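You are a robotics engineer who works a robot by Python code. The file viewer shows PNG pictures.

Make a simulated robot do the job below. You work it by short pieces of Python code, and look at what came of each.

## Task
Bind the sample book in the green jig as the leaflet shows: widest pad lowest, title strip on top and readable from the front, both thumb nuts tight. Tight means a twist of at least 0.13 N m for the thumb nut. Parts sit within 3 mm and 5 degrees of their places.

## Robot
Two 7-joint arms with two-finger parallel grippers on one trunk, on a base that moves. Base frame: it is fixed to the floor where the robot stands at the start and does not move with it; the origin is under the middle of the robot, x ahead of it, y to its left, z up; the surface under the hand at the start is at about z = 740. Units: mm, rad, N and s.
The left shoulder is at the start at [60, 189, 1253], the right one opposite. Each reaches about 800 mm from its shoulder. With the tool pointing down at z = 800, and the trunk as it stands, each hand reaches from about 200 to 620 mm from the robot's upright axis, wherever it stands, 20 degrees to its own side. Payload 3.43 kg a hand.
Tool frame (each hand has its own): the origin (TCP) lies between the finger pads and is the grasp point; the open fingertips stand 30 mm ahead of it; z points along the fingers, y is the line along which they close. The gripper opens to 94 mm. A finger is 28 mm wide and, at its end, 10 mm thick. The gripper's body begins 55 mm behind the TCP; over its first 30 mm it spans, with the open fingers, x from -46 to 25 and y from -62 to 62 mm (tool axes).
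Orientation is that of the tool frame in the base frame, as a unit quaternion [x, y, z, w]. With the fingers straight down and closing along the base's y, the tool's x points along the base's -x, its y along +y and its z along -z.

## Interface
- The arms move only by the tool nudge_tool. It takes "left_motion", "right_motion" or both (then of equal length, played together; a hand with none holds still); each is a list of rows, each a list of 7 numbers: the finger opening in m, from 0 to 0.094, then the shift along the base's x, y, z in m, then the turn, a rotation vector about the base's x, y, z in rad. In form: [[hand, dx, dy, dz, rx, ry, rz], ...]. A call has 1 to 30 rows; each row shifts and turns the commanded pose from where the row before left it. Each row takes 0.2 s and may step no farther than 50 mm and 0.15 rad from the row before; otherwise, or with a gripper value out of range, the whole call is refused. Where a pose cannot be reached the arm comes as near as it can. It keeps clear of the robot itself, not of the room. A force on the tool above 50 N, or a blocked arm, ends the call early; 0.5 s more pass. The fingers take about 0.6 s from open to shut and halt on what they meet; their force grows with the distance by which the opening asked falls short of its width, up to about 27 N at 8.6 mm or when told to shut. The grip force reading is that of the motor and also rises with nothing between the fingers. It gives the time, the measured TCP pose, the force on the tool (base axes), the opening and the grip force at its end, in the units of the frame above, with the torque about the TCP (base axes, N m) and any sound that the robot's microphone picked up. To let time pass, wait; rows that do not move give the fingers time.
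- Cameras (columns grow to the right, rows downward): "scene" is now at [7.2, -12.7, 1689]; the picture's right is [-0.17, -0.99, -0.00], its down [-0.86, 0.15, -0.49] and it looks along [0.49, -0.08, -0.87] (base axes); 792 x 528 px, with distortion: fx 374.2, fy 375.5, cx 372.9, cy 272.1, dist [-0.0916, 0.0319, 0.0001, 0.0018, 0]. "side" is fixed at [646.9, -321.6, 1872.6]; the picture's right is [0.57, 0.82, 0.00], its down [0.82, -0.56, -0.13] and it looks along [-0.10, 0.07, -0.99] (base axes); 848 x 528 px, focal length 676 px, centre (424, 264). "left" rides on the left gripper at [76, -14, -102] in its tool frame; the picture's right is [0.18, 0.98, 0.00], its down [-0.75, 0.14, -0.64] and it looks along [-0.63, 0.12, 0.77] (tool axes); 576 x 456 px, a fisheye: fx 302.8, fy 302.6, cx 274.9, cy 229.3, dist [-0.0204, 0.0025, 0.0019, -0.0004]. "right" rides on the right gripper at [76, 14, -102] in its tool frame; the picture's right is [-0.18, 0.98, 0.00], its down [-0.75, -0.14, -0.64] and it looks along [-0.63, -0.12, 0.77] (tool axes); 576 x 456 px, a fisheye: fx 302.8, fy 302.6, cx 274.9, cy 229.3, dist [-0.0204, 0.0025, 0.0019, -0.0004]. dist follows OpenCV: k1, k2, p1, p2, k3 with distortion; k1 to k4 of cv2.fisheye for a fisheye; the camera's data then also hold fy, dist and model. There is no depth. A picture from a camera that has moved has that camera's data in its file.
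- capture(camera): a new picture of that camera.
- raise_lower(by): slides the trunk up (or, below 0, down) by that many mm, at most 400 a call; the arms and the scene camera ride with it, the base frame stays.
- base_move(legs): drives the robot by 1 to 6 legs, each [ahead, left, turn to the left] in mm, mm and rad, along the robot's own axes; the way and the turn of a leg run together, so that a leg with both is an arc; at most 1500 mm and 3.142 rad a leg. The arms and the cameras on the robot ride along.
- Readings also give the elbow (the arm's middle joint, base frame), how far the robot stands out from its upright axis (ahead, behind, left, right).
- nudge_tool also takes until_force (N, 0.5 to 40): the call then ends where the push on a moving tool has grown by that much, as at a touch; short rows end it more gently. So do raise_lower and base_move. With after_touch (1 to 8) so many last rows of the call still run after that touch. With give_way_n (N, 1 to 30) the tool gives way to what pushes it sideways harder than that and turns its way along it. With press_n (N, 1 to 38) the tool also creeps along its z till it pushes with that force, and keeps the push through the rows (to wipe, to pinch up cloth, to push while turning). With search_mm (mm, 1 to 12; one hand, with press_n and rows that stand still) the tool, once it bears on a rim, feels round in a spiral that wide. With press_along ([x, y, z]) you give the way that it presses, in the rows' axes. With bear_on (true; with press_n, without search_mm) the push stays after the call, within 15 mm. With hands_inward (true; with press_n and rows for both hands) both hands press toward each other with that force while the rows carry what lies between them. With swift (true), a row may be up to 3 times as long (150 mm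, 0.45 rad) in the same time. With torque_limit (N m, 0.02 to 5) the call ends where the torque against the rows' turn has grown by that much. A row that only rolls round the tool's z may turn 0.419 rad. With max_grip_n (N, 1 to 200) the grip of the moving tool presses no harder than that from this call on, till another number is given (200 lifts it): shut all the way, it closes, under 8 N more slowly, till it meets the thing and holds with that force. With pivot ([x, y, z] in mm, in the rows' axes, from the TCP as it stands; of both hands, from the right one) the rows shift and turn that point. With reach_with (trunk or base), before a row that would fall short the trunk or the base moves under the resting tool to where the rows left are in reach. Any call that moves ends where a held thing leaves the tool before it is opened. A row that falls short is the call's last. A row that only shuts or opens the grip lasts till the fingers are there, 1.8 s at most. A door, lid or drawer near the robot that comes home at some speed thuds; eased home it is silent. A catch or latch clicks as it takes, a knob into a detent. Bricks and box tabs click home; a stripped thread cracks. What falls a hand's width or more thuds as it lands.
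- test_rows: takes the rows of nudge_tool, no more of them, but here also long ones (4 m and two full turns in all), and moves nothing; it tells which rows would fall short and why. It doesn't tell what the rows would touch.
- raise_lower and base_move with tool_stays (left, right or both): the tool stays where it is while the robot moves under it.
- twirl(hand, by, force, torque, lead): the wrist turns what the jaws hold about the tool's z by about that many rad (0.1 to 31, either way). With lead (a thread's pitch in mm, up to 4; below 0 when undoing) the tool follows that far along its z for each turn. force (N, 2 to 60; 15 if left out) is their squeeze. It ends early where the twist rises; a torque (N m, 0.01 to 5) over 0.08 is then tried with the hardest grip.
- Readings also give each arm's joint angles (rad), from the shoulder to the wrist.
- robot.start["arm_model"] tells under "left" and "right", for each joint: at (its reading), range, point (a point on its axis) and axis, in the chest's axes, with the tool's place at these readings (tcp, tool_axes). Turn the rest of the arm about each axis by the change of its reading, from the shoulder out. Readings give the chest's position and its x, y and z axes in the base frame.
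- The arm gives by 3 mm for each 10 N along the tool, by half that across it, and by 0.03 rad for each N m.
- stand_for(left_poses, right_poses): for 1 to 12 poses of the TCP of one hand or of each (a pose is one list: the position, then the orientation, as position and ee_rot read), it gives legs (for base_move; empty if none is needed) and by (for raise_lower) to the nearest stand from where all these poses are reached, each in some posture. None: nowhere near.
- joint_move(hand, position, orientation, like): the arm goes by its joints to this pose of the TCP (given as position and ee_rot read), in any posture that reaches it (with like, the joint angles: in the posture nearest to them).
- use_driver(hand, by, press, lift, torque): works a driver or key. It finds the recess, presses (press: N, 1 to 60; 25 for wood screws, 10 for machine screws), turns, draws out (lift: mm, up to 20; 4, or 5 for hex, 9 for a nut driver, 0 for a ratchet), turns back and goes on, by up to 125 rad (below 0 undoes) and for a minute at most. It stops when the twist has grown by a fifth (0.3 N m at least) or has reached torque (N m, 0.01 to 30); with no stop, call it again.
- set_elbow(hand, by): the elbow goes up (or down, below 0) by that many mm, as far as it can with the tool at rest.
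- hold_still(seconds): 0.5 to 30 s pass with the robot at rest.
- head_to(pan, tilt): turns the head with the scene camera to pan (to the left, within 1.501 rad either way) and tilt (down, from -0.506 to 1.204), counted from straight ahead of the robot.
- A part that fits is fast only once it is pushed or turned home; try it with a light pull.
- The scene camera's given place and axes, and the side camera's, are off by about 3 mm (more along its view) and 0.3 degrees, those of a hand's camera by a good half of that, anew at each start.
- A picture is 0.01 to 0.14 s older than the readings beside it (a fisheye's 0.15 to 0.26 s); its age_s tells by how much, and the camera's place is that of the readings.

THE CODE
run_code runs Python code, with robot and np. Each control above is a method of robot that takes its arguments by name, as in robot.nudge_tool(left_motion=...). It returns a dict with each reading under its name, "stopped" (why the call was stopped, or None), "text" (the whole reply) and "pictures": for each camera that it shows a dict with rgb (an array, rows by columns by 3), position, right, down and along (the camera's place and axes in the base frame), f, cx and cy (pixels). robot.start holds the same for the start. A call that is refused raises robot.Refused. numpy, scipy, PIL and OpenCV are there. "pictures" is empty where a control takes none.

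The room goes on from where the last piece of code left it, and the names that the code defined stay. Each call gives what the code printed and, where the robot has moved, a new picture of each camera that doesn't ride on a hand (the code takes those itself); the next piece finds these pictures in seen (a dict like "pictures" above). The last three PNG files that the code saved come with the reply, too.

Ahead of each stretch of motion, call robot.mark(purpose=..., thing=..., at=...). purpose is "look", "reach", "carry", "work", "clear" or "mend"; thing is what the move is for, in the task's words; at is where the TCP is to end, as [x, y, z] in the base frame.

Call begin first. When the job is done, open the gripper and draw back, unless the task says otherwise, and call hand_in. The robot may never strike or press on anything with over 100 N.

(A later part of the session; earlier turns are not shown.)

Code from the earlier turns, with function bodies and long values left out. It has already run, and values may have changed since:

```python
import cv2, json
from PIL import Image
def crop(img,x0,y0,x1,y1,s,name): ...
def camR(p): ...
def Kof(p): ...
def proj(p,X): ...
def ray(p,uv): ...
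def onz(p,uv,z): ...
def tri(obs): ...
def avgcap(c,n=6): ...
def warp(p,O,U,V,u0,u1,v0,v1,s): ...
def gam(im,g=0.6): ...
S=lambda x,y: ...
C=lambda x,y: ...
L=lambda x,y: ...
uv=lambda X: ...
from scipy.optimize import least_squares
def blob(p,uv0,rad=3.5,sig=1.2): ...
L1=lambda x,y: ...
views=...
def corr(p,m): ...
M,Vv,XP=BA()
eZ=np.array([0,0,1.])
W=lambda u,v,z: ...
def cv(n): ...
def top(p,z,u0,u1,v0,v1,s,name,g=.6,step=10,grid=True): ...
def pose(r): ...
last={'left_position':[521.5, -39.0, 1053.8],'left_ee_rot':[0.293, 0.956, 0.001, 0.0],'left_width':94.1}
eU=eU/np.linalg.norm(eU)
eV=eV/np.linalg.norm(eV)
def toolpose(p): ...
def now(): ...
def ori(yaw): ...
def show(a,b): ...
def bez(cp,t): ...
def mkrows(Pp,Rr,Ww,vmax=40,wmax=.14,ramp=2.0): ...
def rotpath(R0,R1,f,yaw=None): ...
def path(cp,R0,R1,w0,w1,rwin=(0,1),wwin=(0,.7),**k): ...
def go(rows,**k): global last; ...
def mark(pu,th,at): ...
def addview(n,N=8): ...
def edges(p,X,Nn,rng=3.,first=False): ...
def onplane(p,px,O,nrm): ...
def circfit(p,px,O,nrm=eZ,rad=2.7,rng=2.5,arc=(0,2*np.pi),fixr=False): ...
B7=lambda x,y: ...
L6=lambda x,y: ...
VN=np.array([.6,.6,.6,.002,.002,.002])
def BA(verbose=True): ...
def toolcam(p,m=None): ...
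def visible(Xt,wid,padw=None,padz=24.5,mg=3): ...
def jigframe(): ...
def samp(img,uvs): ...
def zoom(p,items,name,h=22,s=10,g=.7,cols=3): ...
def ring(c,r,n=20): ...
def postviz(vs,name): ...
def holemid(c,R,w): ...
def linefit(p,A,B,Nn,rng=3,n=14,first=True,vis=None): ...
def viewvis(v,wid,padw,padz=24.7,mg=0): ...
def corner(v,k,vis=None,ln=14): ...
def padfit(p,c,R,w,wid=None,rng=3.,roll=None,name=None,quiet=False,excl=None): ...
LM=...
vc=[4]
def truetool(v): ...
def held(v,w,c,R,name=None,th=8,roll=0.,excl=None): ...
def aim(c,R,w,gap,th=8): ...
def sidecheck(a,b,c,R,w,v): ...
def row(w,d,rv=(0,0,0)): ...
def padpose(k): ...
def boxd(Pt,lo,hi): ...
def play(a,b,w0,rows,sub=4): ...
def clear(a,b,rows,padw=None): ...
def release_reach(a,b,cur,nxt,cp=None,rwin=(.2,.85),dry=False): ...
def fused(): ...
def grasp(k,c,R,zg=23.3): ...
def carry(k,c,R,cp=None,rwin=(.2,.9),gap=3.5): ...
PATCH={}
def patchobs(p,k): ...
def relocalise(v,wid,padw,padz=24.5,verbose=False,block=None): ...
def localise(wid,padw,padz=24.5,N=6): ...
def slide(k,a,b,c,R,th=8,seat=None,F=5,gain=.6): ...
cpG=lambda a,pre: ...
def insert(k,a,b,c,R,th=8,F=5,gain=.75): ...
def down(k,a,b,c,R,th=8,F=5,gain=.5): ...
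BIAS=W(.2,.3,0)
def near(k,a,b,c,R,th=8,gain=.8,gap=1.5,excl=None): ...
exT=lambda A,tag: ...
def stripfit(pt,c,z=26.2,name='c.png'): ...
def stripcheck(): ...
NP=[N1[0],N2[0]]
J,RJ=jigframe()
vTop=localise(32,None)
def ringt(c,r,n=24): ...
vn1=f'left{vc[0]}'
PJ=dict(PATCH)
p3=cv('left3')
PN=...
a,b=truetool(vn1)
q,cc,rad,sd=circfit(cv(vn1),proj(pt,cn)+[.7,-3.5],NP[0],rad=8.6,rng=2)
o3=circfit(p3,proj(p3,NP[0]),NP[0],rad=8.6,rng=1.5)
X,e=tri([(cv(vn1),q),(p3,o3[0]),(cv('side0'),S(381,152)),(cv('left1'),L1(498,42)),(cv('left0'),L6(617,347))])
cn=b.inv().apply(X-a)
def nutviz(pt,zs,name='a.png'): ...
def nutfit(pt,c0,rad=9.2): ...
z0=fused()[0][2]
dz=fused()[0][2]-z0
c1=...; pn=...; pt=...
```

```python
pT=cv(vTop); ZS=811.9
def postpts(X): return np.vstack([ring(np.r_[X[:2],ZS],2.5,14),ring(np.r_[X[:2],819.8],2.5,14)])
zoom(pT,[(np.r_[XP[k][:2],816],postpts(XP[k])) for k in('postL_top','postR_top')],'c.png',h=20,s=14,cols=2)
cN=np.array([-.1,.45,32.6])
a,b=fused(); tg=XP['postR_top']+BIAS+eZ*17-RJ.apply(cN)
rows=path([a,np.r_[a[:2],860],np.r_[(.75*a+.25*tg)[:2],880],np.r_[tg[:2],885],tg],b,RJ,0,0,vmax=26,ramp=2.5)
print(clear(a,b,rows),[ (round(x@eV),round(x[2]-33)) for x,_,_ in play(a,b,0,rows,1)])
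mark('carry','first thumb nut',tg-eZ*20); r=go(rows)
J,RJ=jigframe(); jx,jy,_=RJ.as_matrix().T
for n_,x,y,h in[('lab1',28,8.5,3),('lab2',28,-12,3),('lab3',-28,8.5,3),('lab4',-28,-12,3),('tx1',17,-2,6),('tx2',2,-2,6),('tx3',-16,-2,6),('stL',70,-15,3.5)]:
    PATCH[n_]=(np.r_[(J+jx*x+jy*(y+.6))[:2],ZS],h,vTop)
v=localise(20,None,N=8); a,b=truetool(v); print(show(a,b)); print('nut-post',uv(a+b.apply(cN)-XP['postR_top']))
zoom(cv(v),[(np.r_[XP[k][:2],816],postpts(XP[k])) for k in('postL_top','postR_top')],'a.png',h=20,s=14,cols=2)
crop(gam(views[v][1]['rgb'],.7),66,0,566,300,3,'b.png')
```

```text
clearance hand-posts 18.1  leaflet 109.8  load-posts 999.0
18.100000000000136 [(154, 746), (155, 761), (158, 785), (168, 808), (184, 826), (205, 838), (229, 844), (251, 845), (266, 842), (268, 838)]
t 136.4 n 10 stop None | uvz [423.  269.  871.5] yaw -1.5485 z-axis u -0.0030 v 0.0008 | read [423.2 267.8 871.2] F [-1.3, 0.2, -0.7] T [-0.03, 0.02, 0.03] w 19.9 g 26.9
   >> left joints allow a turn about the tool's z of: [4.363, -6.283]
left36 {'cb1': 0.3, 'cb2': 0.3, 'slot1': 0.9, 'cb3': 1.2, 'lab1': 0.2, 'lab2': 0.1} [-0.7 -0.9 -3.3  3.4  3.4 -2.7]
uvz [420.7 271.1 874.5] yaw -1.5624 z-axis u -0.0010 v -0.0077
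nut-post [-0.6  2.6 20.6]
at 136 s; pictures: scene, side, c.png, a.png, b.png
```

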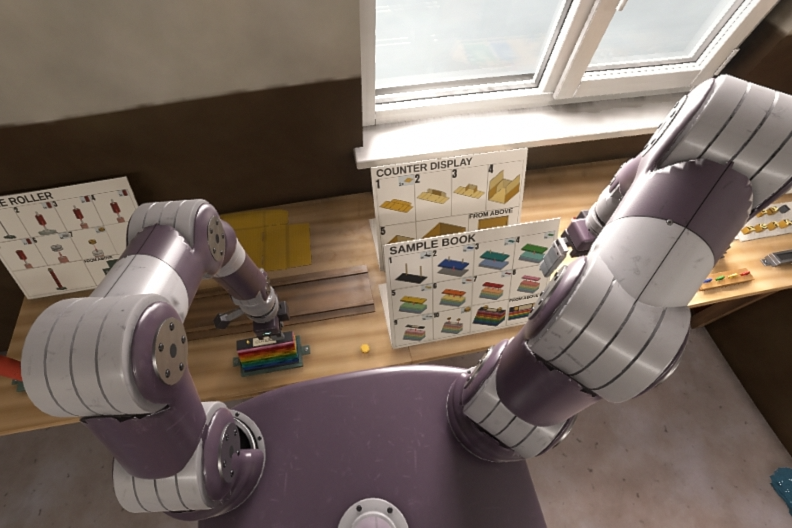

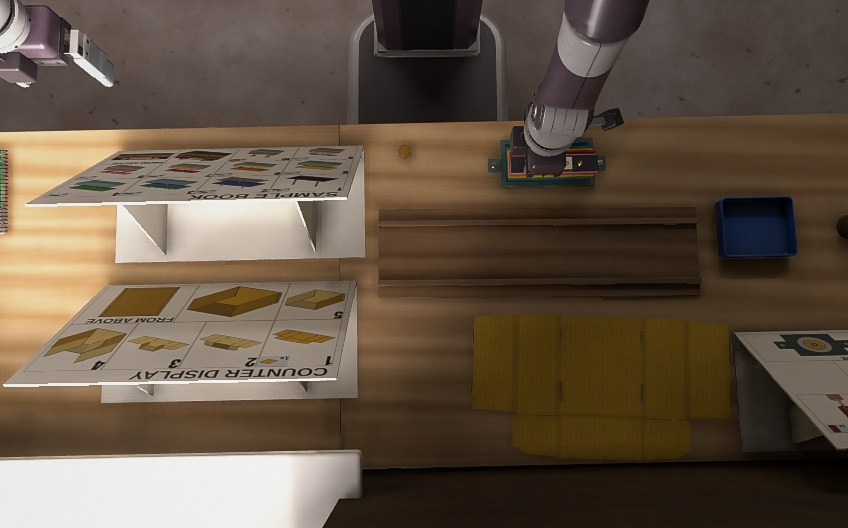

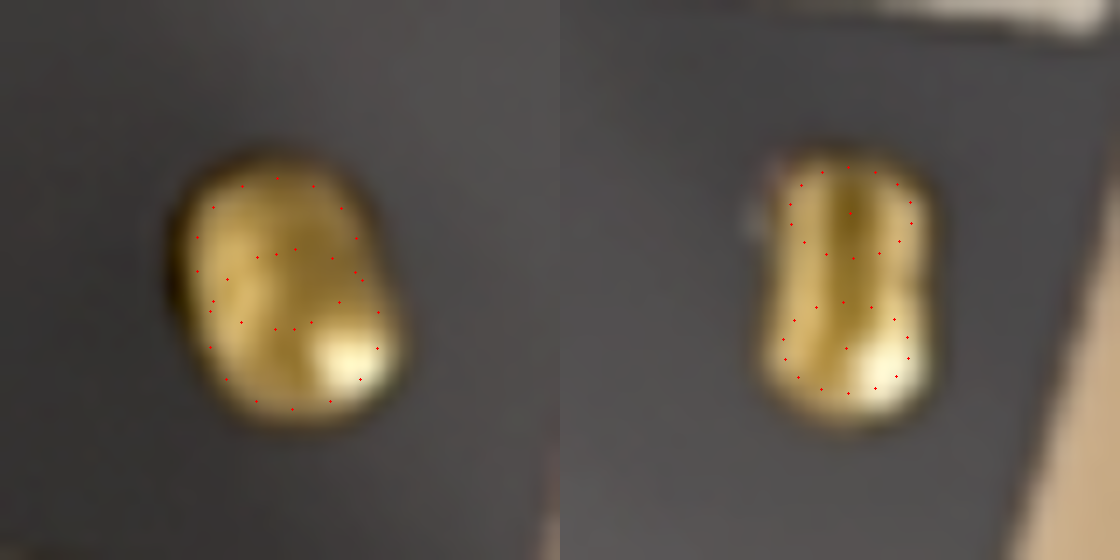

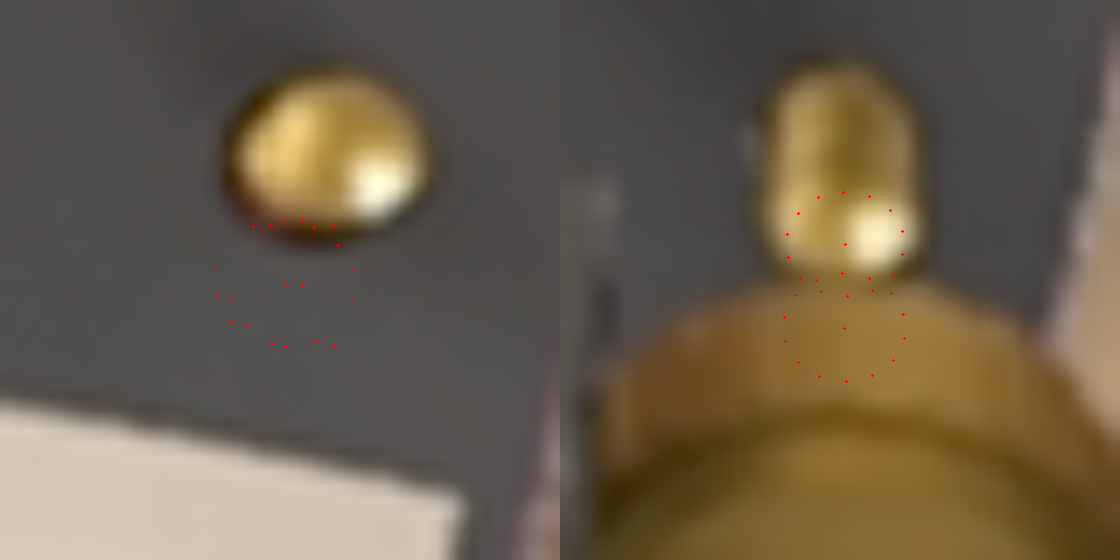

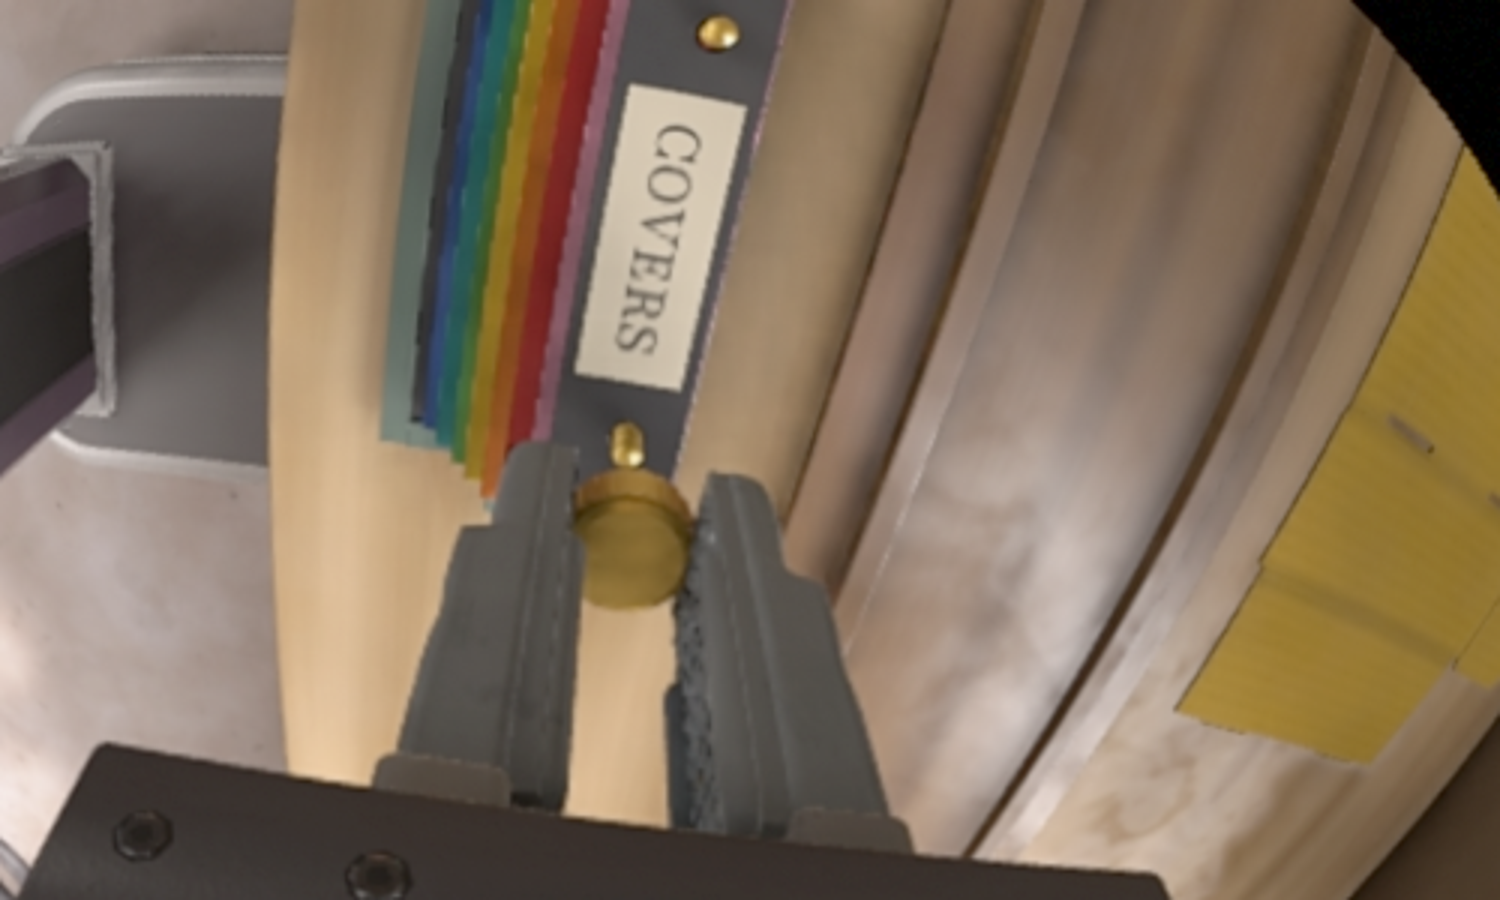

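```python
for k in['lab1','lab2','lab3','lab4','tx1','tx2','tx3','stL']: PATCH.pop(k)
JZ=np.r_[J[:2],ZS]
segs=[(JZ+jx*28.3+jy*-9,JZ+jx*28.3+jy*7,jx),(JZ-jx*28.3+jy*-8,JZ-jx*28.3+jy*7,-jx),(JZ+jx*26+jy*8.6,JZ+jx*2+jy*8.6,jy),(JZ-jx*2+jy*8.6,JZ-jx*26+jy*8.6,jy),(JZ+jx*26-jy*11.4,JZ+jx*2-jy*11.4,-jy),(JZ-jx*2-jy*11.4,JZ-jx*26-jy*11.4,-jy)]
LAB=[]
for A_,B_,n_ in segs:
    d=linefit(pT,A_,B_,n_,rng=3,first=False); LAB.append((A_+d*n_,B_+d*n_,n_)); print(round(d,2),end=' ')
def loclabel(v,wid=20,use=range(6),patches=('cb1','cb2','slot1','slot2','cb3'),occl=None):
    sc=VN*[2,2,2,1.3,1.3,2]; Vv[v]=np.zeros(6)
    t=np.linspace(0,1,8)[:,None]
    X=np.vstack([LAB[i][0]+(LAB[i][1]-LAB[i][0])*t for i in use]); Nn=np.vstack([np.tile(LAB[i][2],(8,1)) for i in use]); Tn=np.cross(Nn,eZ)
    for it in range(3):
        p=cv(v); vis=viewvis(v,wid,None,mg=1); q,n,sg=edges(p,np.stack([X,Tn],1),Nn,[5,2.5,2][it]); m=vis(X)&(sg>.5*np.percentile(sg,70))
        a_,b_=truetool(v); Xt=b_.inv().apply(X-a_); cam=toolcam(views[v][1])['position']
        for z in(20,26,33):
            Y=cam+(Xt-cam)*((z-cam[2])/(Xt[:,2]-cam[2]))[:,None]; m&=np.hypot(Y[:,0],Y[:,1])>12.5
        ob=[]
        if it:
            for k in patches:
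                if vis(ring(PATCH[k][0],PATCH[k][1]*.8,8)).all():
                    qq,d,e=patchobs(p,k)
                    if e<.55: ob.append((PATCH[k][0],qq))
        def f(x):
            pp=corr(views[v][1],M['left']+x*sc)
            return np.concatenate([x,((proj(pp,X[m])-q[m])*n[m]).sum(1)/.3]+[(proj(pp,o[0])-o[1])/.8 for o in ob])
        s=least_squares(f,np.zeros(6),loss='soft_l1',f_scale=2); Vv[v]=s.x*sc
    print(v,'n',m.reshape(-1,8).sum(1),len(ob),'edge mad',np.median(np.abs(s.fun[6:6+m.sum()])*.3).round(2),'patch',(s.fun[6+m.sum():]*.8).round(1),s.x.round(1))
    return truetool(v)
a,b=loclabel(v); print(show(a,b)); print('nut-post',uv(a+b.apply(cN)-XP['postR_top']))
zoom(cv(v),[(np.r_[XP[k][:2],816],postpts(XP[k])) for k in('postL_top','postR_top')],'a.png',h=20,s=14,cols=2)
nutviz(toolcam(views[v][1]),[20.4,32.6],'b.png')
```

```text
-0.47 0.08 -0.77 -0.74 0.82 0.83 left36 n [3 0 8 6 8 6] 4 edge mad 0.21 patch [-1.3  2.2 -1.4  2.2 -2.1  2.5 -1.   0.6] [-0.5 -0.9 -3.6  1.5  2.  -2. ]
uvz [421.2 271.9 874.4] yaw -1.5578 z-axis u -0.0011 v -0.0027
nut-post [-0.   3.6 20.5]
at 136 s; pictures: a.png, b.png
```

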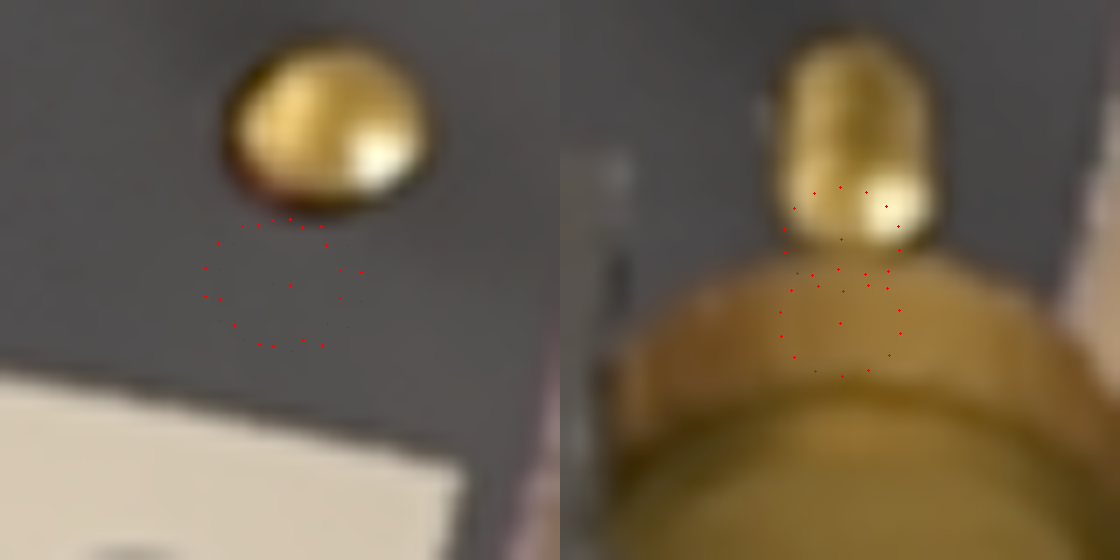

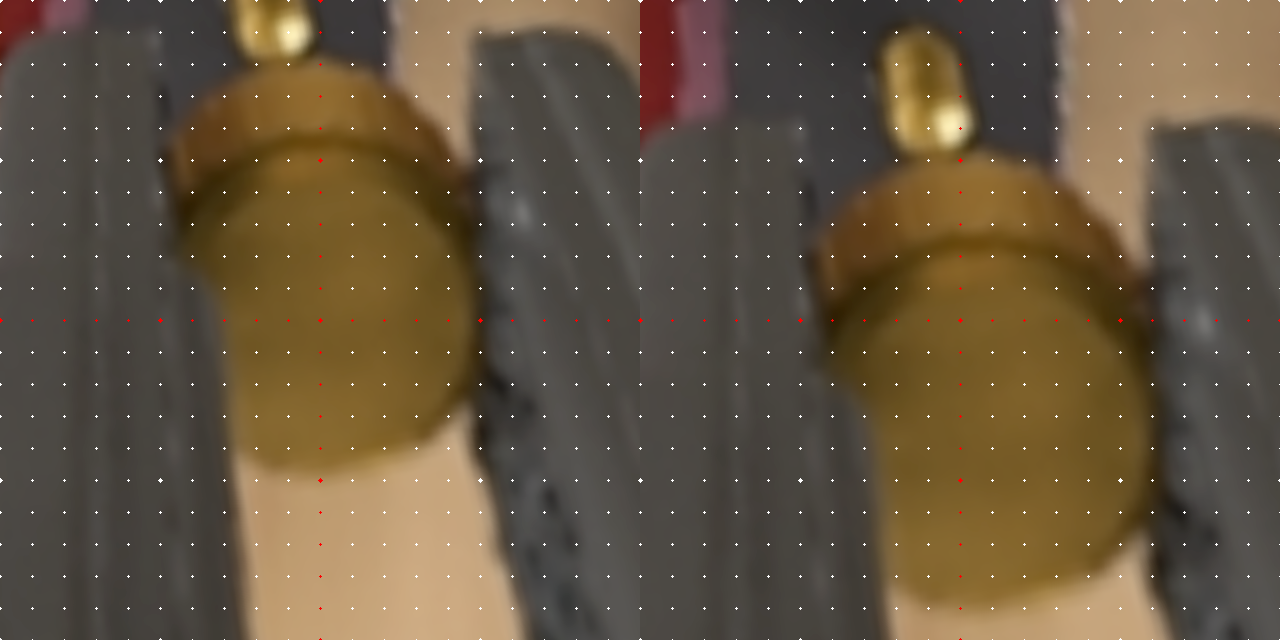

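```python
def loclabel(v,wid=20,use=range(6),init=None,nut=True):
    sc=VN*[2,2,2,1.3,1.3,2]; Vv[v]=np.zeros(6)
    t=np.linspace(0,1,8)[:,None]
    X=np.vstack([LAB[i][0]+(LAB[i][1]-LAB[i][0])*t for i in use]); Nn=np.vstack([np.tile(LAB[i][2],(8,1)) for i in use]); Tn=np.cross(Nn,eZ)
    for it in range(3):
        p=cv(v); vis=viewvis(v,wid,None,mg=1); q,n,sg=edges(p,np.stack([X,Tn],1),Nn,[9,3,2][it]); m=vis(X)&(sg>.6*np.percentile(sg,70))
        a_,b_=truetool(v); Xt=b_.inv().apply(X-a_); cam=toolcam(views[v][1])['position']
        for z in(20,26,33) if nut else ():
            Y=cam+(Xt-cam)*((z-cam[2])/(Xt[:,2]-cam[2]))[:,None]; m&=np.hypot(Y[:,0],Y[:,1])>12.5
        def f(x):
            pp=corr(views[v][1],M['left']+x*sc)
            return np.concatenate([x,((proj(pp,X[m])-q[m])*n[m]).sum(1)/.5])
        s=least_squares(f,np.zeros(6),loss='soft_l1',f_scale=2); Vv[v]=s.x*sc
    print(v,'n',m.reshape(-1,8).sum(1),'edge mad',np.median(np.abs(s.fun[6:])*.5).round(2),s.x.round(1))
    return truetool(v)
a,b=loclabel(v); print(show(a,b)); print('nut-post',uv(a+b.apply(cN)-XP['postR_top']))
zoom(cv(v),[(np.r_[XP[k][:2],816],postpts(XP[k])) for k in('postL_top','postR_top')],'a.png',h=20,s=14,cols=2)
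for k in('cb1','cb2','slot1','cb3'): print(k,patchobs(cv(v),k)[1:])
```

```text
left36 n [8 8 8 8 8 8] edge mad 0.08 [-1.4  3.5 -0.3  0.6  0.4  0.2]
uvz [421.9 265.5 874.5] yaw -1.5487 z-axis u -0.0039 v -0.0009
nut-post [ 0.6 -2.7 20.6]
cb1 (array([ 0.03794577, -0.03618483]), np.float64(0.12943370704621088))
cb2 (array([ 0.06216122, -0.80855245]), np.float64(0.14880033632299355))
slot1 (array([0.65213478, 0.12322165]), np.float64(0.1984268816381228))
cb3 (array([ 0.32628712, -0.65226373]), np.float64(0.32022819429712496))
at 136 s; pictures: a.png
```

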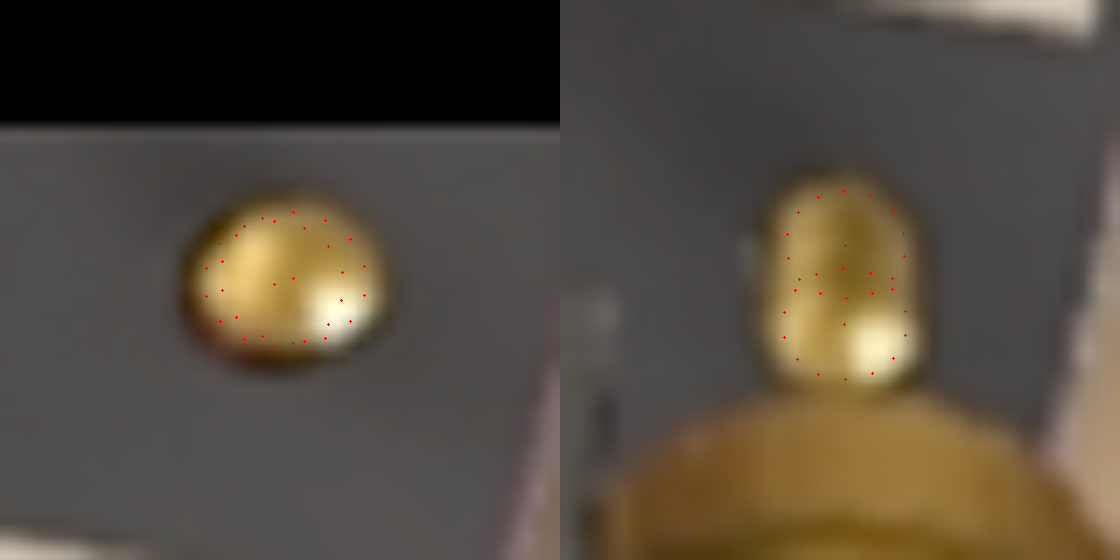

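```python
def nutnear(post,a,b,gap=3.5,gain=.9):
    tg=XP[post]+W(0,.1,gap)-RJ.apply(cN); d=(tg-a)*[gain,gain,1]; rv=(RJ*b.inv()).as_rotvec()*[.7,.7,0]
    r=go([row(0,d*[.35,.35,.2],rv*.4),row(0,d*[.4,.4,.35],rv*.4),row(0,d*[.25,.25,.3],rv*.2),row(0,d*[0,0,.15])])
    return nutlook(post)
def nutlook(post,wid=20,use=range(6)):
    vc[0]+=1; v=f'left{vc[0]}'; addview(v,6); a,b=loclabel(v,wid,use); print(show(a,b)); print('nut-post',np.round([(a+b.apply(cN)-XP[post])@e for e in(eU,eV,eZ)],2))
    crop(gam(views[v][1]['rgb'],.7),150,0,400,260,4,'b.png')
    return a,b
a,b=nutnear('postR_top',a,b)
```

```text
t 137.5 n 4 stop None | uvz [422.5 270.7 855.5] yaw -1.5385 z-axis u 0.0058 v -0.0003 | read [422.6 270.3 852.9] F [-0.1, 0.0, 2.5] T [0.01, -0.01, 0.0] w 19.9 g 27.2
   >> left joints allow a turn about the tool's z of: [4.363, -6.283]
left37 n [8 0 8 5 8 1] edge mad 0.04 [-0.8 -0.  -0.3 -0.1  0.3 -0. ]
uvz [421.3 270.7 855.8] yaw -1.5390 z-axis u 0.0052 v -0.0002
nut-post [0.34 2.55 1.86]
at 138 s; pictures: scene, side, b.png
```

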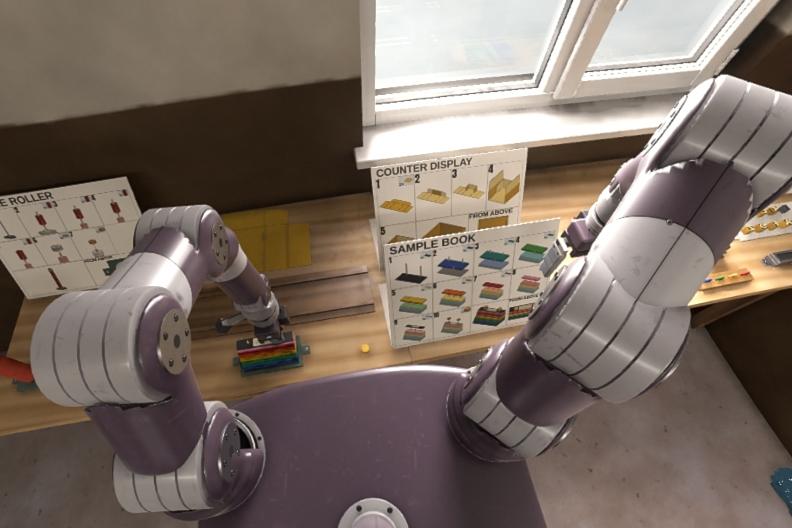

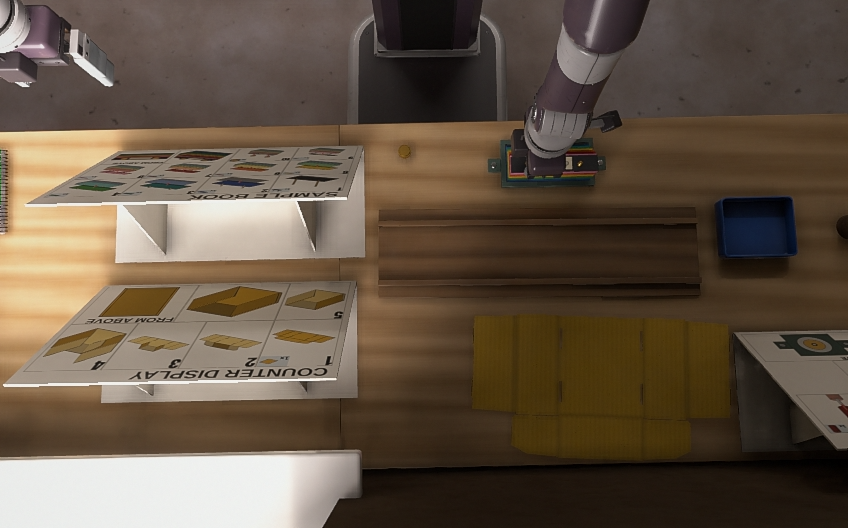

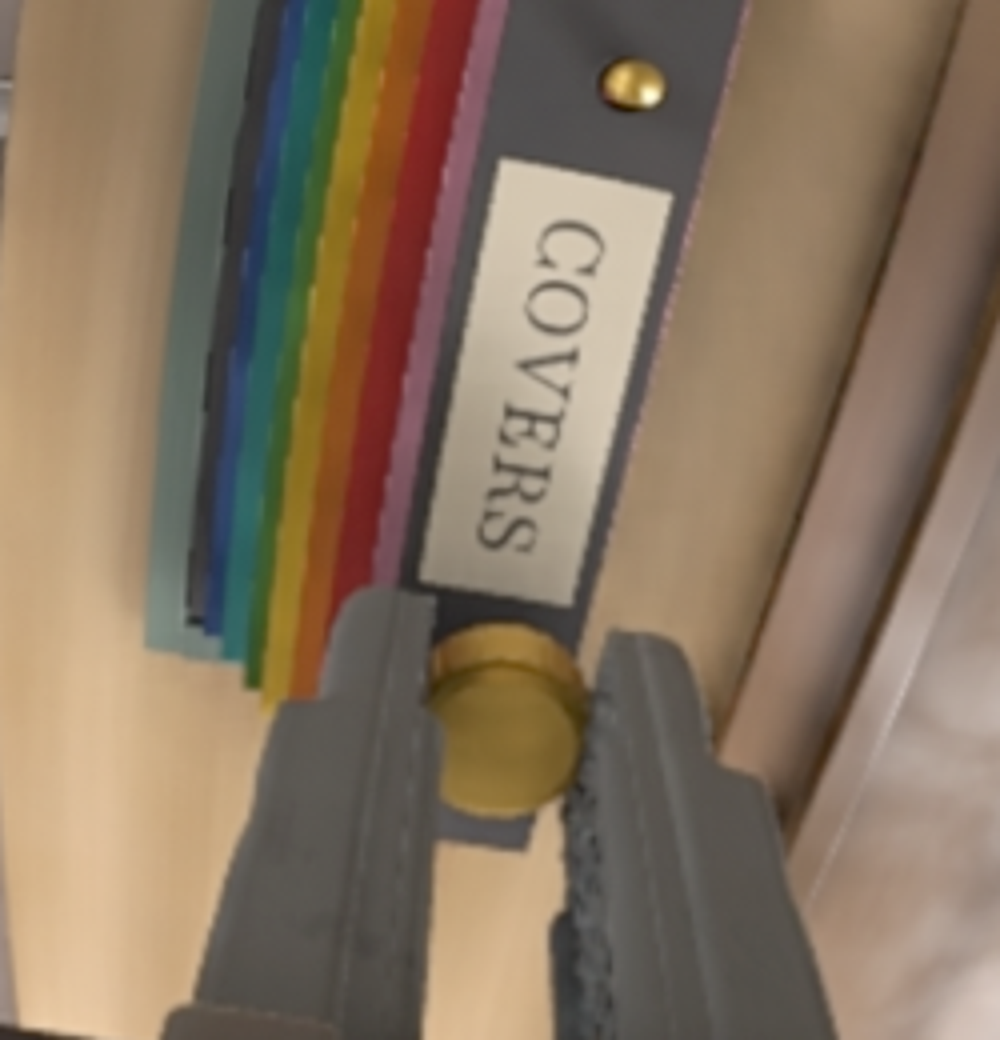

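```python
rv=(RJ*b.inv()).as_rotvec()*[.7,.7,0]
r=go([row(0,W(-.1,-1.0,1.2),rv/2),row(0,W(-.2,-1.35,0),rv/2),row(0,[0,0,0])])
a,b=nutlook('postR_top')
```

```text
t 138.2 n 3 stop None | uvz [420.3 268.6 855.3] yaw -1.5406 z-axis u 0.0049 v 0.0025 | read [420.4 267.8 855.7] F [0.0, 0.1, 0.5] T [0.02, 0.04, 0.03] w 19.9 g 26.9
   >> left joints allow a turn about the tool's z of: [4.363, -6.283]
left38 n [8 0 8 6 8 1] edge mad 0.09 [ 0.9  0.  -0.1 -0.  -0.3 -0.1]
uvz [421.4 268.9 855.4] yaw -1.5405 z-axis u 0.0057 v 0.0027
nut-post [0.42 0.85 1.49]
at 138 s; pictures: scene, side, b.png
```

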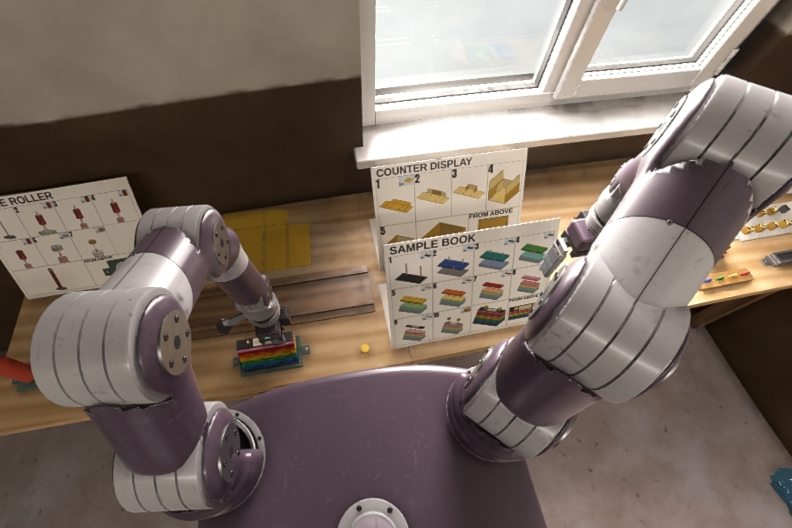

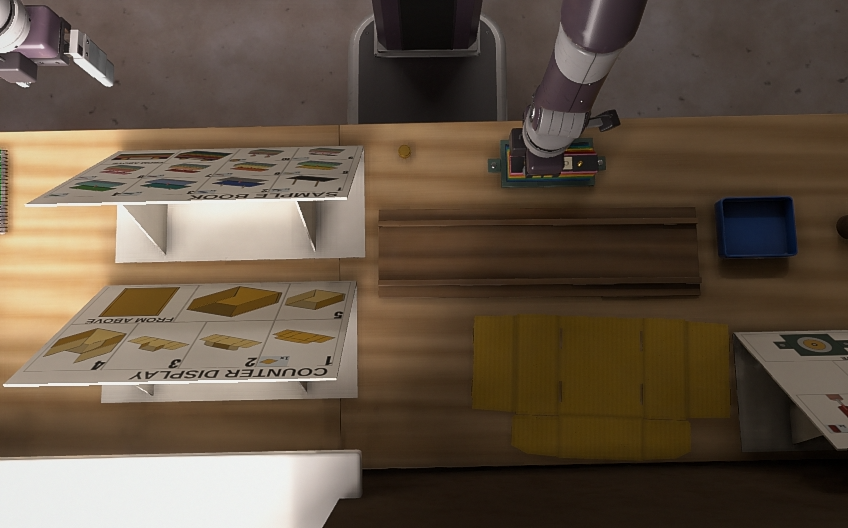

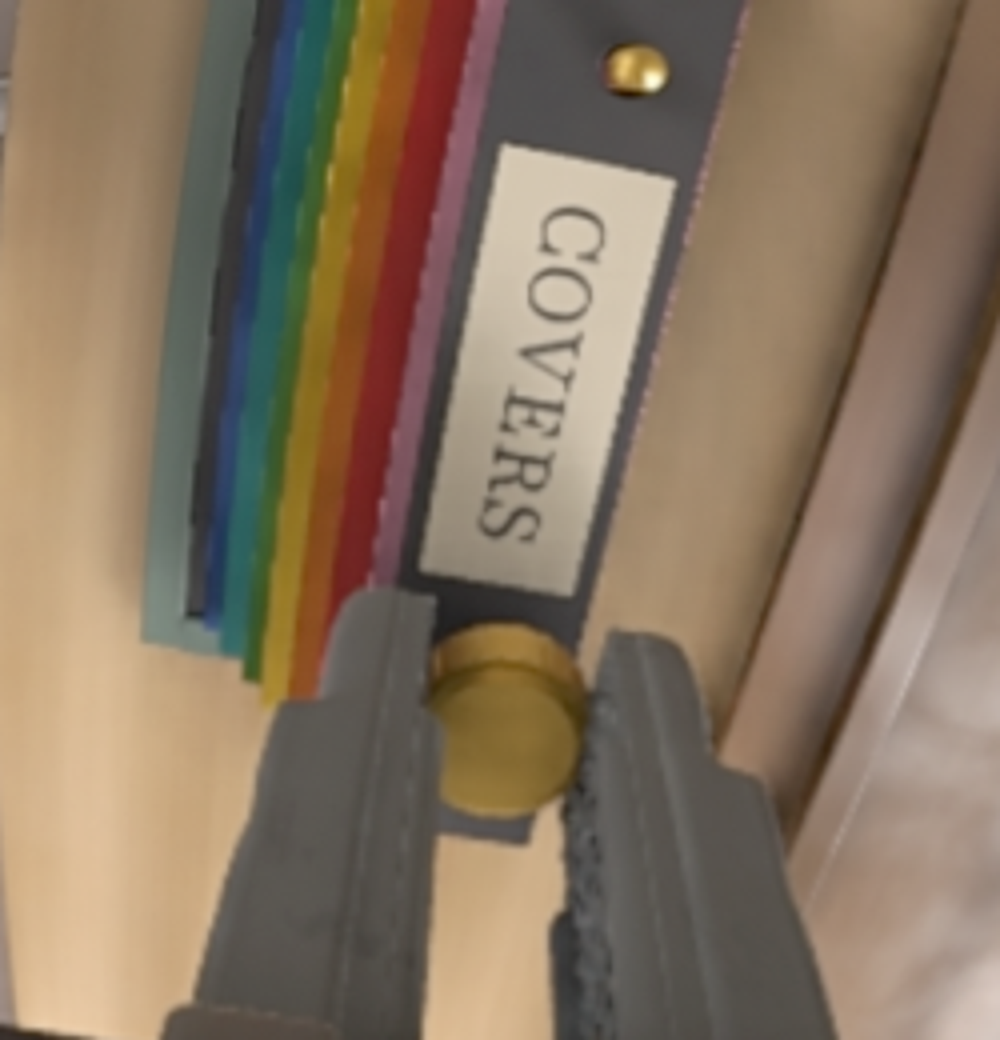

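```python
r=go([row(0,W(-.3,-.35,-.6))]+[row(0,-.9*eZ)]*10,until_force=4)
a,b=nutlook('postR_top')
```

```text
t 141.2 n 11 stop stopped in row 11 (left hand): the force on the tool changed by as much as was asked; the commanded pose now lies on the row's line, as far along as the tool got | uvz [421.7 267.3 847.8] yaw -1.5387 z-axis u 0.0073 v -0.0012 | read [419.5 268.  847.2] F [0.5, -2.7, -0.1] T [-0.02, -0.06, 0.01] w 19.9 g 26.8
   >> left joints allow a turn about the tool's z of: [4.363, -6.283]
   >> stopped in row 11 (left hand): the force on the tool changed by as much as was asked; the commanded pose now lies on the row's line, as far along as the tool got
left39 n [8 0 8 4 8 1] edge mad 0.12 [-0.2 -0.2 -0.8 -0.1  0.   0. ]
uvz [421.2 268.1 848.4] yaw -1.5386 z-axis u 0.0071 v -0.0009
nut-post [ 0.27 -0.13 -5.55]
at 141 s; pictures: scene, side, b.png
```

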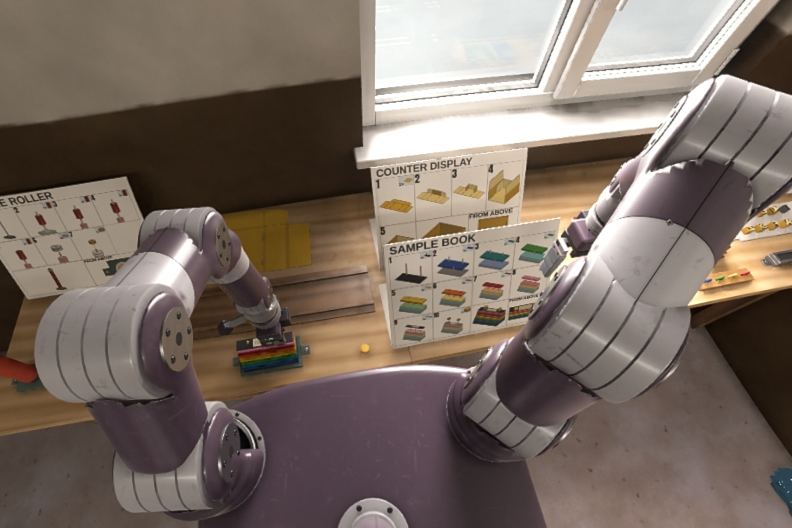

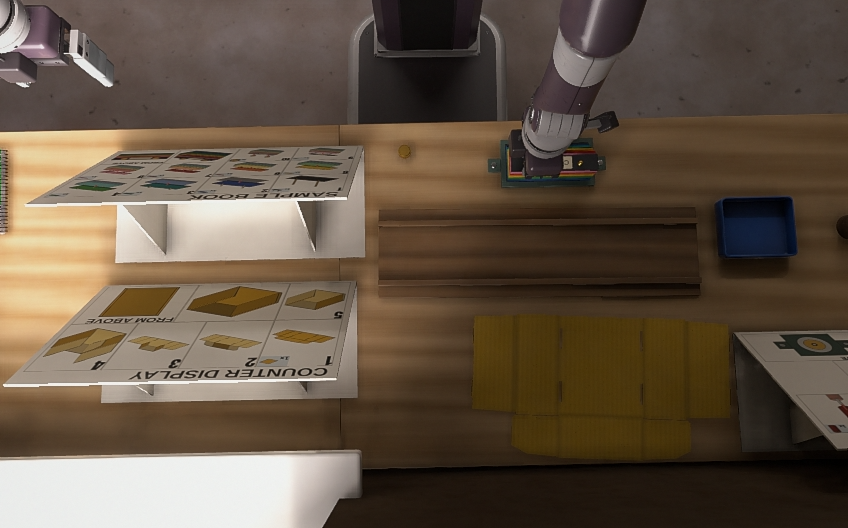

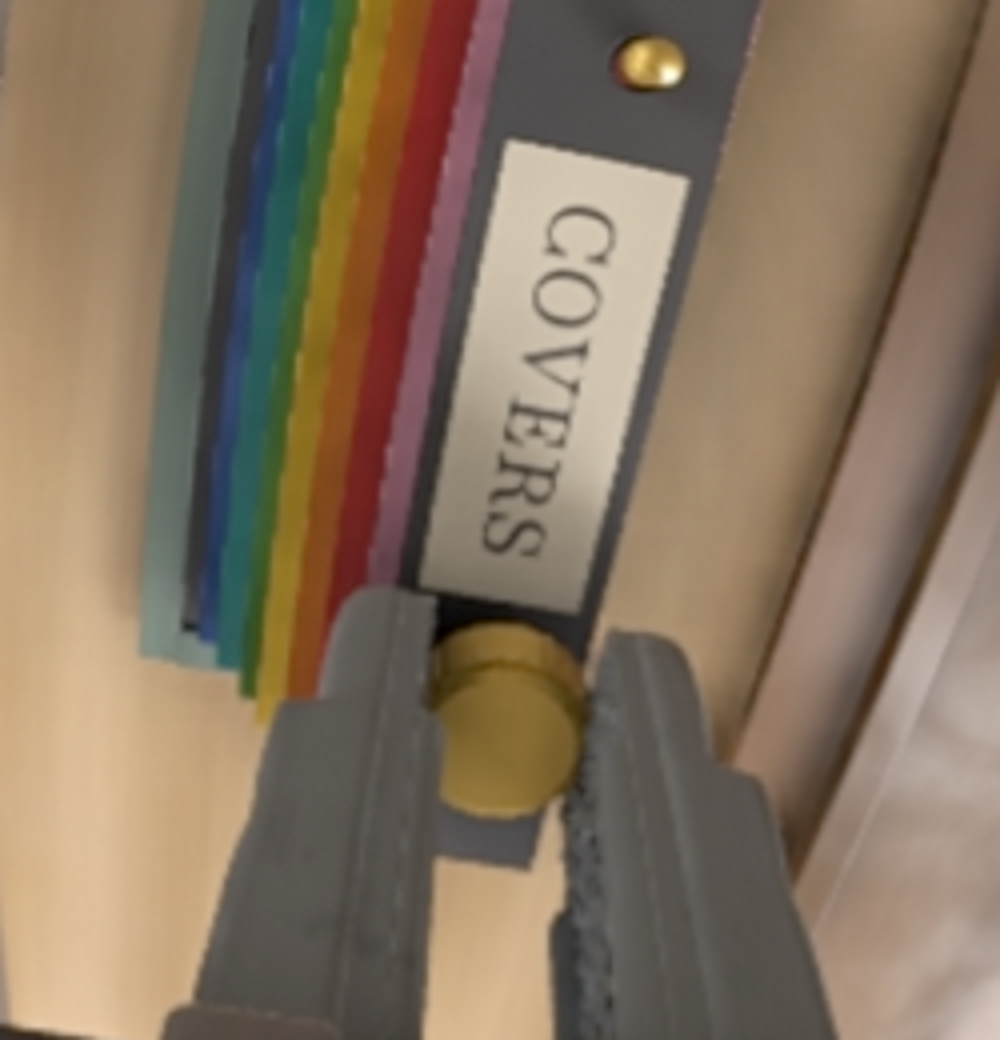

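```python
mark('work','first thumb nut',a-eZ*3.7)
def tw(**k):
    global last
    r=robot.twirl(hand='left',**k); last=r
    print('\n'.join(l for l in r['text'].split('\n') if not l.startswith(('right_','trunk','robot x','stands','chest','head'))))
    print(show(*fused())); return r
r=tw(by=6.3,lead=1.0,torque=0.2)
pn=avgcap('left',6); nutviz(toolcam(pn),[20.4,32.6])
crop(gam(pn['rgb'],.7),130,0,420,270,4,'b.png')
```

```text
time: 158.4
left_position: [499.7, -18.2, 846.8]
left_ee_rot: [0.999, -0.038, 0.001, 0.0]
left_contact_force: [0.4, -0.3, -0.2]
left_mean force: [0.08, 0.21, -0.63]
left_torque: [-0.01, -0.01, 0.03]
left_width: 32.3
left_grasp_force: 0.1
left_joint angles: [-0.093, 0.696, 0.981, 1.459, 0.047, 0.0, -2.578]
left_elbow: [470.2, 5.3, 1321.9]
fingers rolled: 6.301
strokes: 4
uvz [422.2 268.7 847. ] yaw -2.6158 z-axis u 0.0015 v 0.0005
at 158 s; pictures: scene, side, a.png, b.png
```

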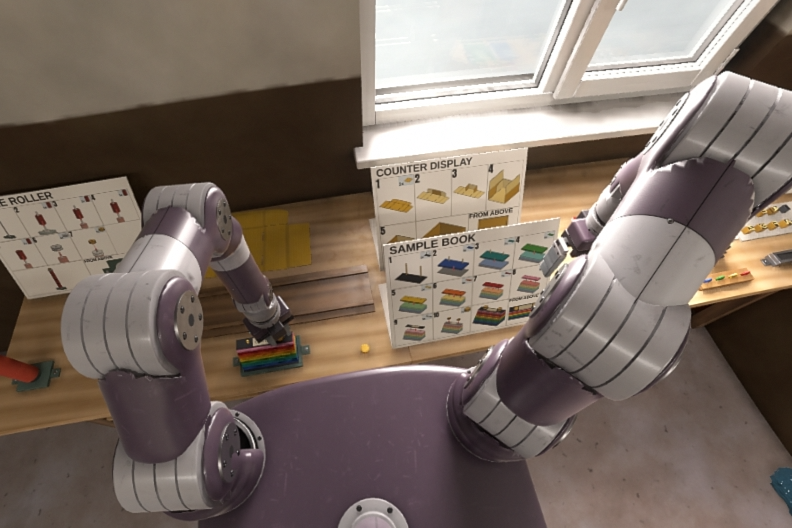

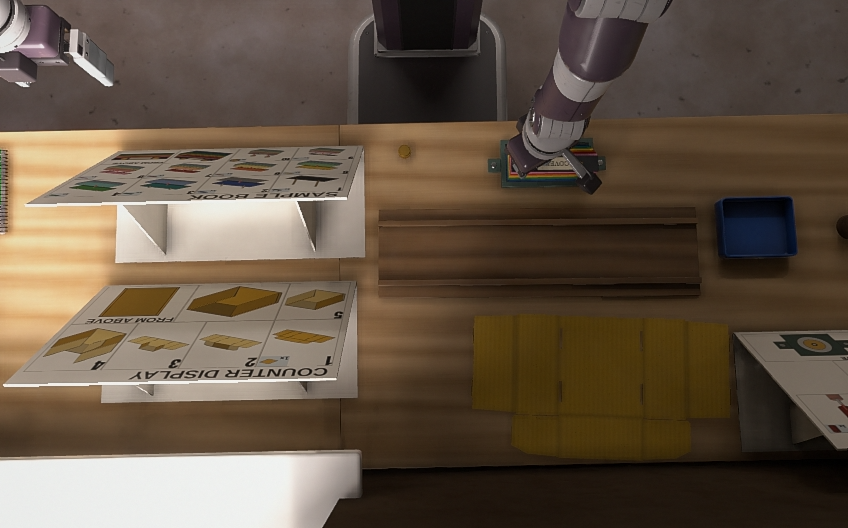

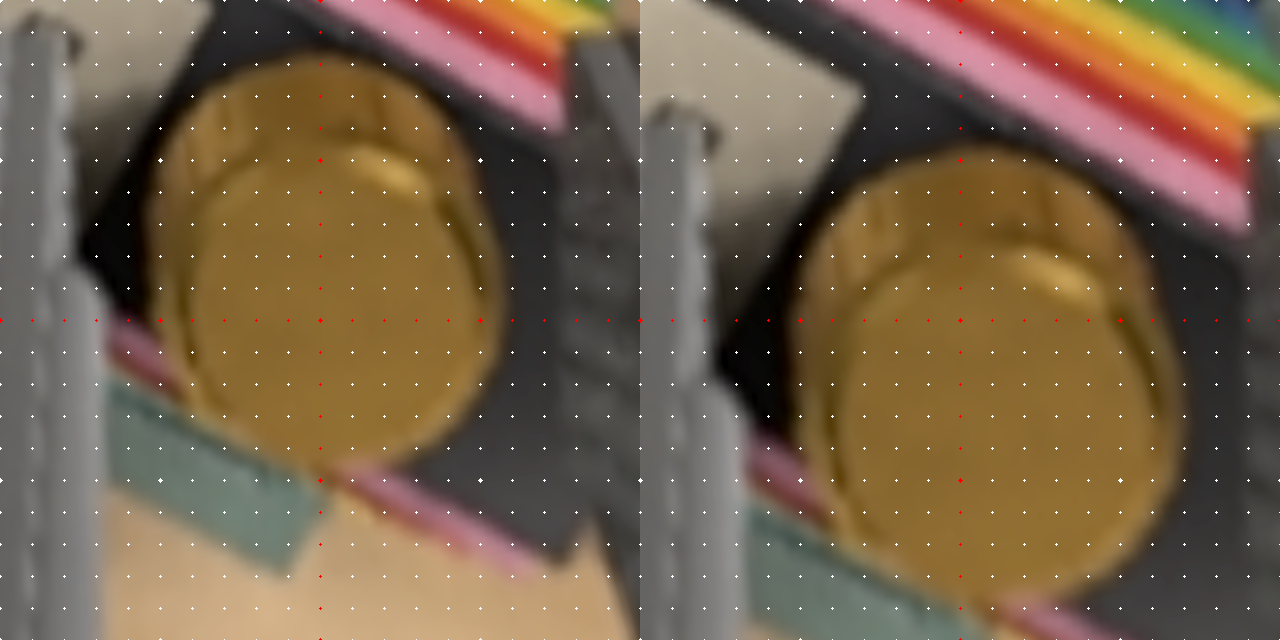

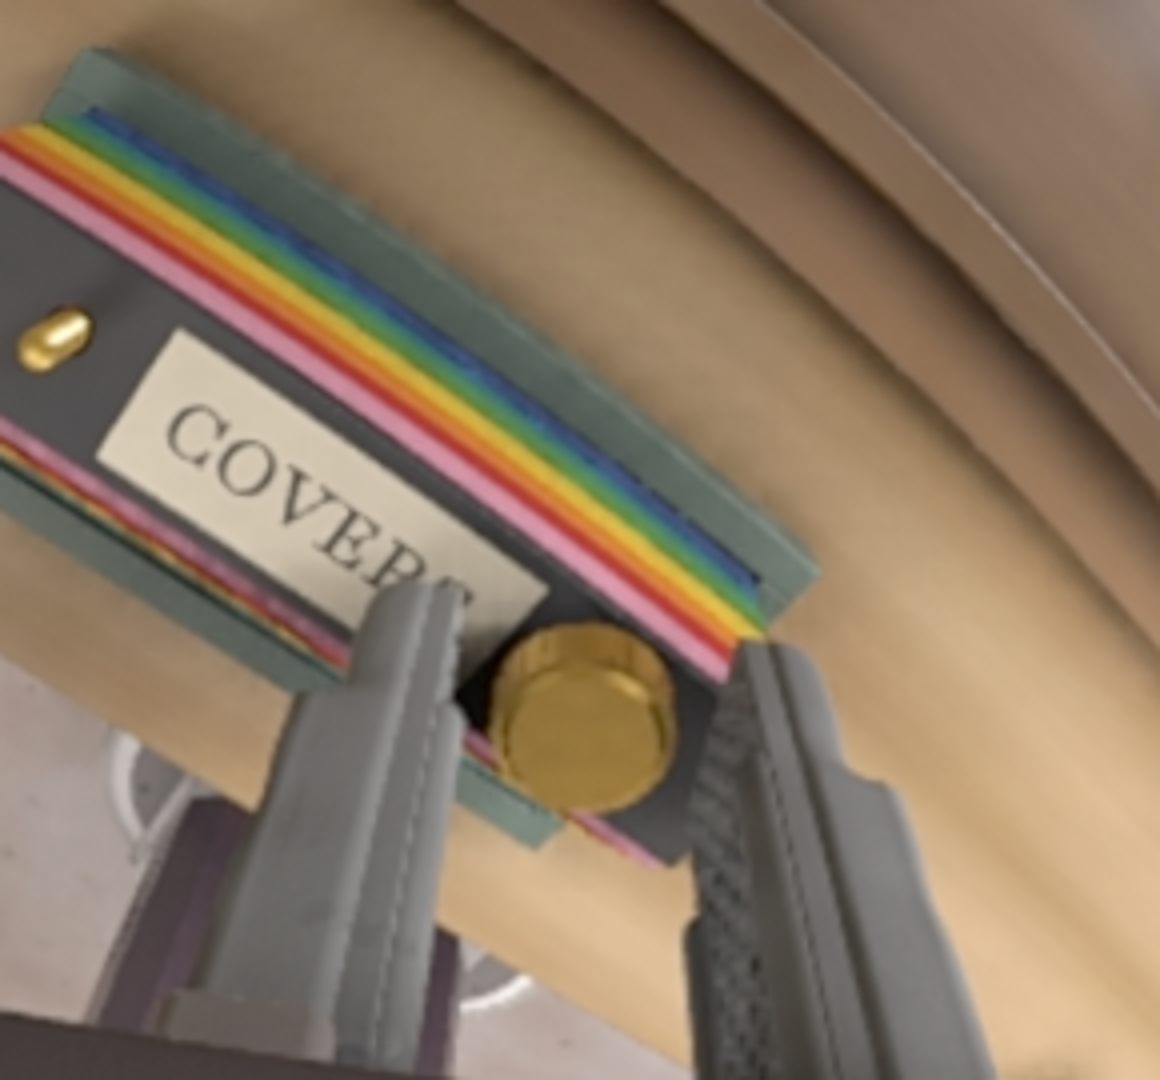

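```python
def nutheight(post,wid=32):
    vc[0]+=1; v=f'left{vc[0]}'; addview(v,8); a,b=loclabel(v,wid); print(show(a,b)); p=cv(v)
    X=XP[post]; dcam=p['position']-X; a0=np.arctan2(dcam@eV,dcam@eU)
    zb=a[2]-32.6
    q,cc,rad,sd=circfit(p,proj(p,np.r_[X[:2],zb]),np.r_[X[:2],zb],rad=10.9,rng=3,arc=(a0-1.0,a0+1.0),fixr=True)
    dh=dcam[:2]/np.linalg.norm(dcam[:2]); off=(cc-X)[:2]@dh; zb2=zb-off*(p['position'][2]-zb)/np.linalg.norm(dcam[:2])
    print('nut bottom z %.2f (strip top %.1f), side off %.2f'%(zb2,ZS,np.cross(np.r_[dh,0],cc-X)[2]))
    crop(gam(views[v][1]['rgb'],.7),130,0,420,270,4,'b.png'); return a,b
a,b=nutheight('postR_top')
r=tw(by=22,lead=1.0,torque=0.2)
a,b=nutheight('postR_top')
```

```text
left40 n [8 0 8 8 8 1] edge mad 0.09 [ 0.1  1.4 -0.2  0.1 -0.4  2.8]
uvz [421.5 268.5 848.5] yaw -2.6067 z-axis u -0.0033 v 0.0046
nut bottom z 816.48 (strip top 811.9), side off -0.33
time: 210.4
left_position: [498.6, -16.4, 843.8]
left_ee_rot: [-0.55, 0.835, -0.003, 0.004]
left_contact_force: [0.1, -0.8, 0.0]
left_mean force: [0.23, 0.02, -0.69]
left_torque: [-0.04, 0.02, -0.04]
left_width: 33.8
left_grasp_force: 0.1
left_joint angles: [-0.098, 0.695, 1.009, 1.433, -2.166, 0.005, -2.255]
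left_elbow: [466.7, 6.5, 1318.9]
fingers rolled: 20.525
strokes: 9
stopped: it turns too hard, or the strokes slip, at about 0.18 N m
uvz [421.3 268.4 844.6] yaw 1.7675 z-axis u 0.0084 v 0.0059
left41 n [1 0 2 4 7 5] edge mad 0.21 [ 0.9 -0.1 -1.3  0.  -0.6  0.3]
uvz [421.7 266.4 846.6] yaw 1.7699 z-axis u 0.0079 v 0.0066
nut bottom z 813.01 (strip top 811.9), side off -0.61
at 210 s; pictures: scene, side, b.png
```

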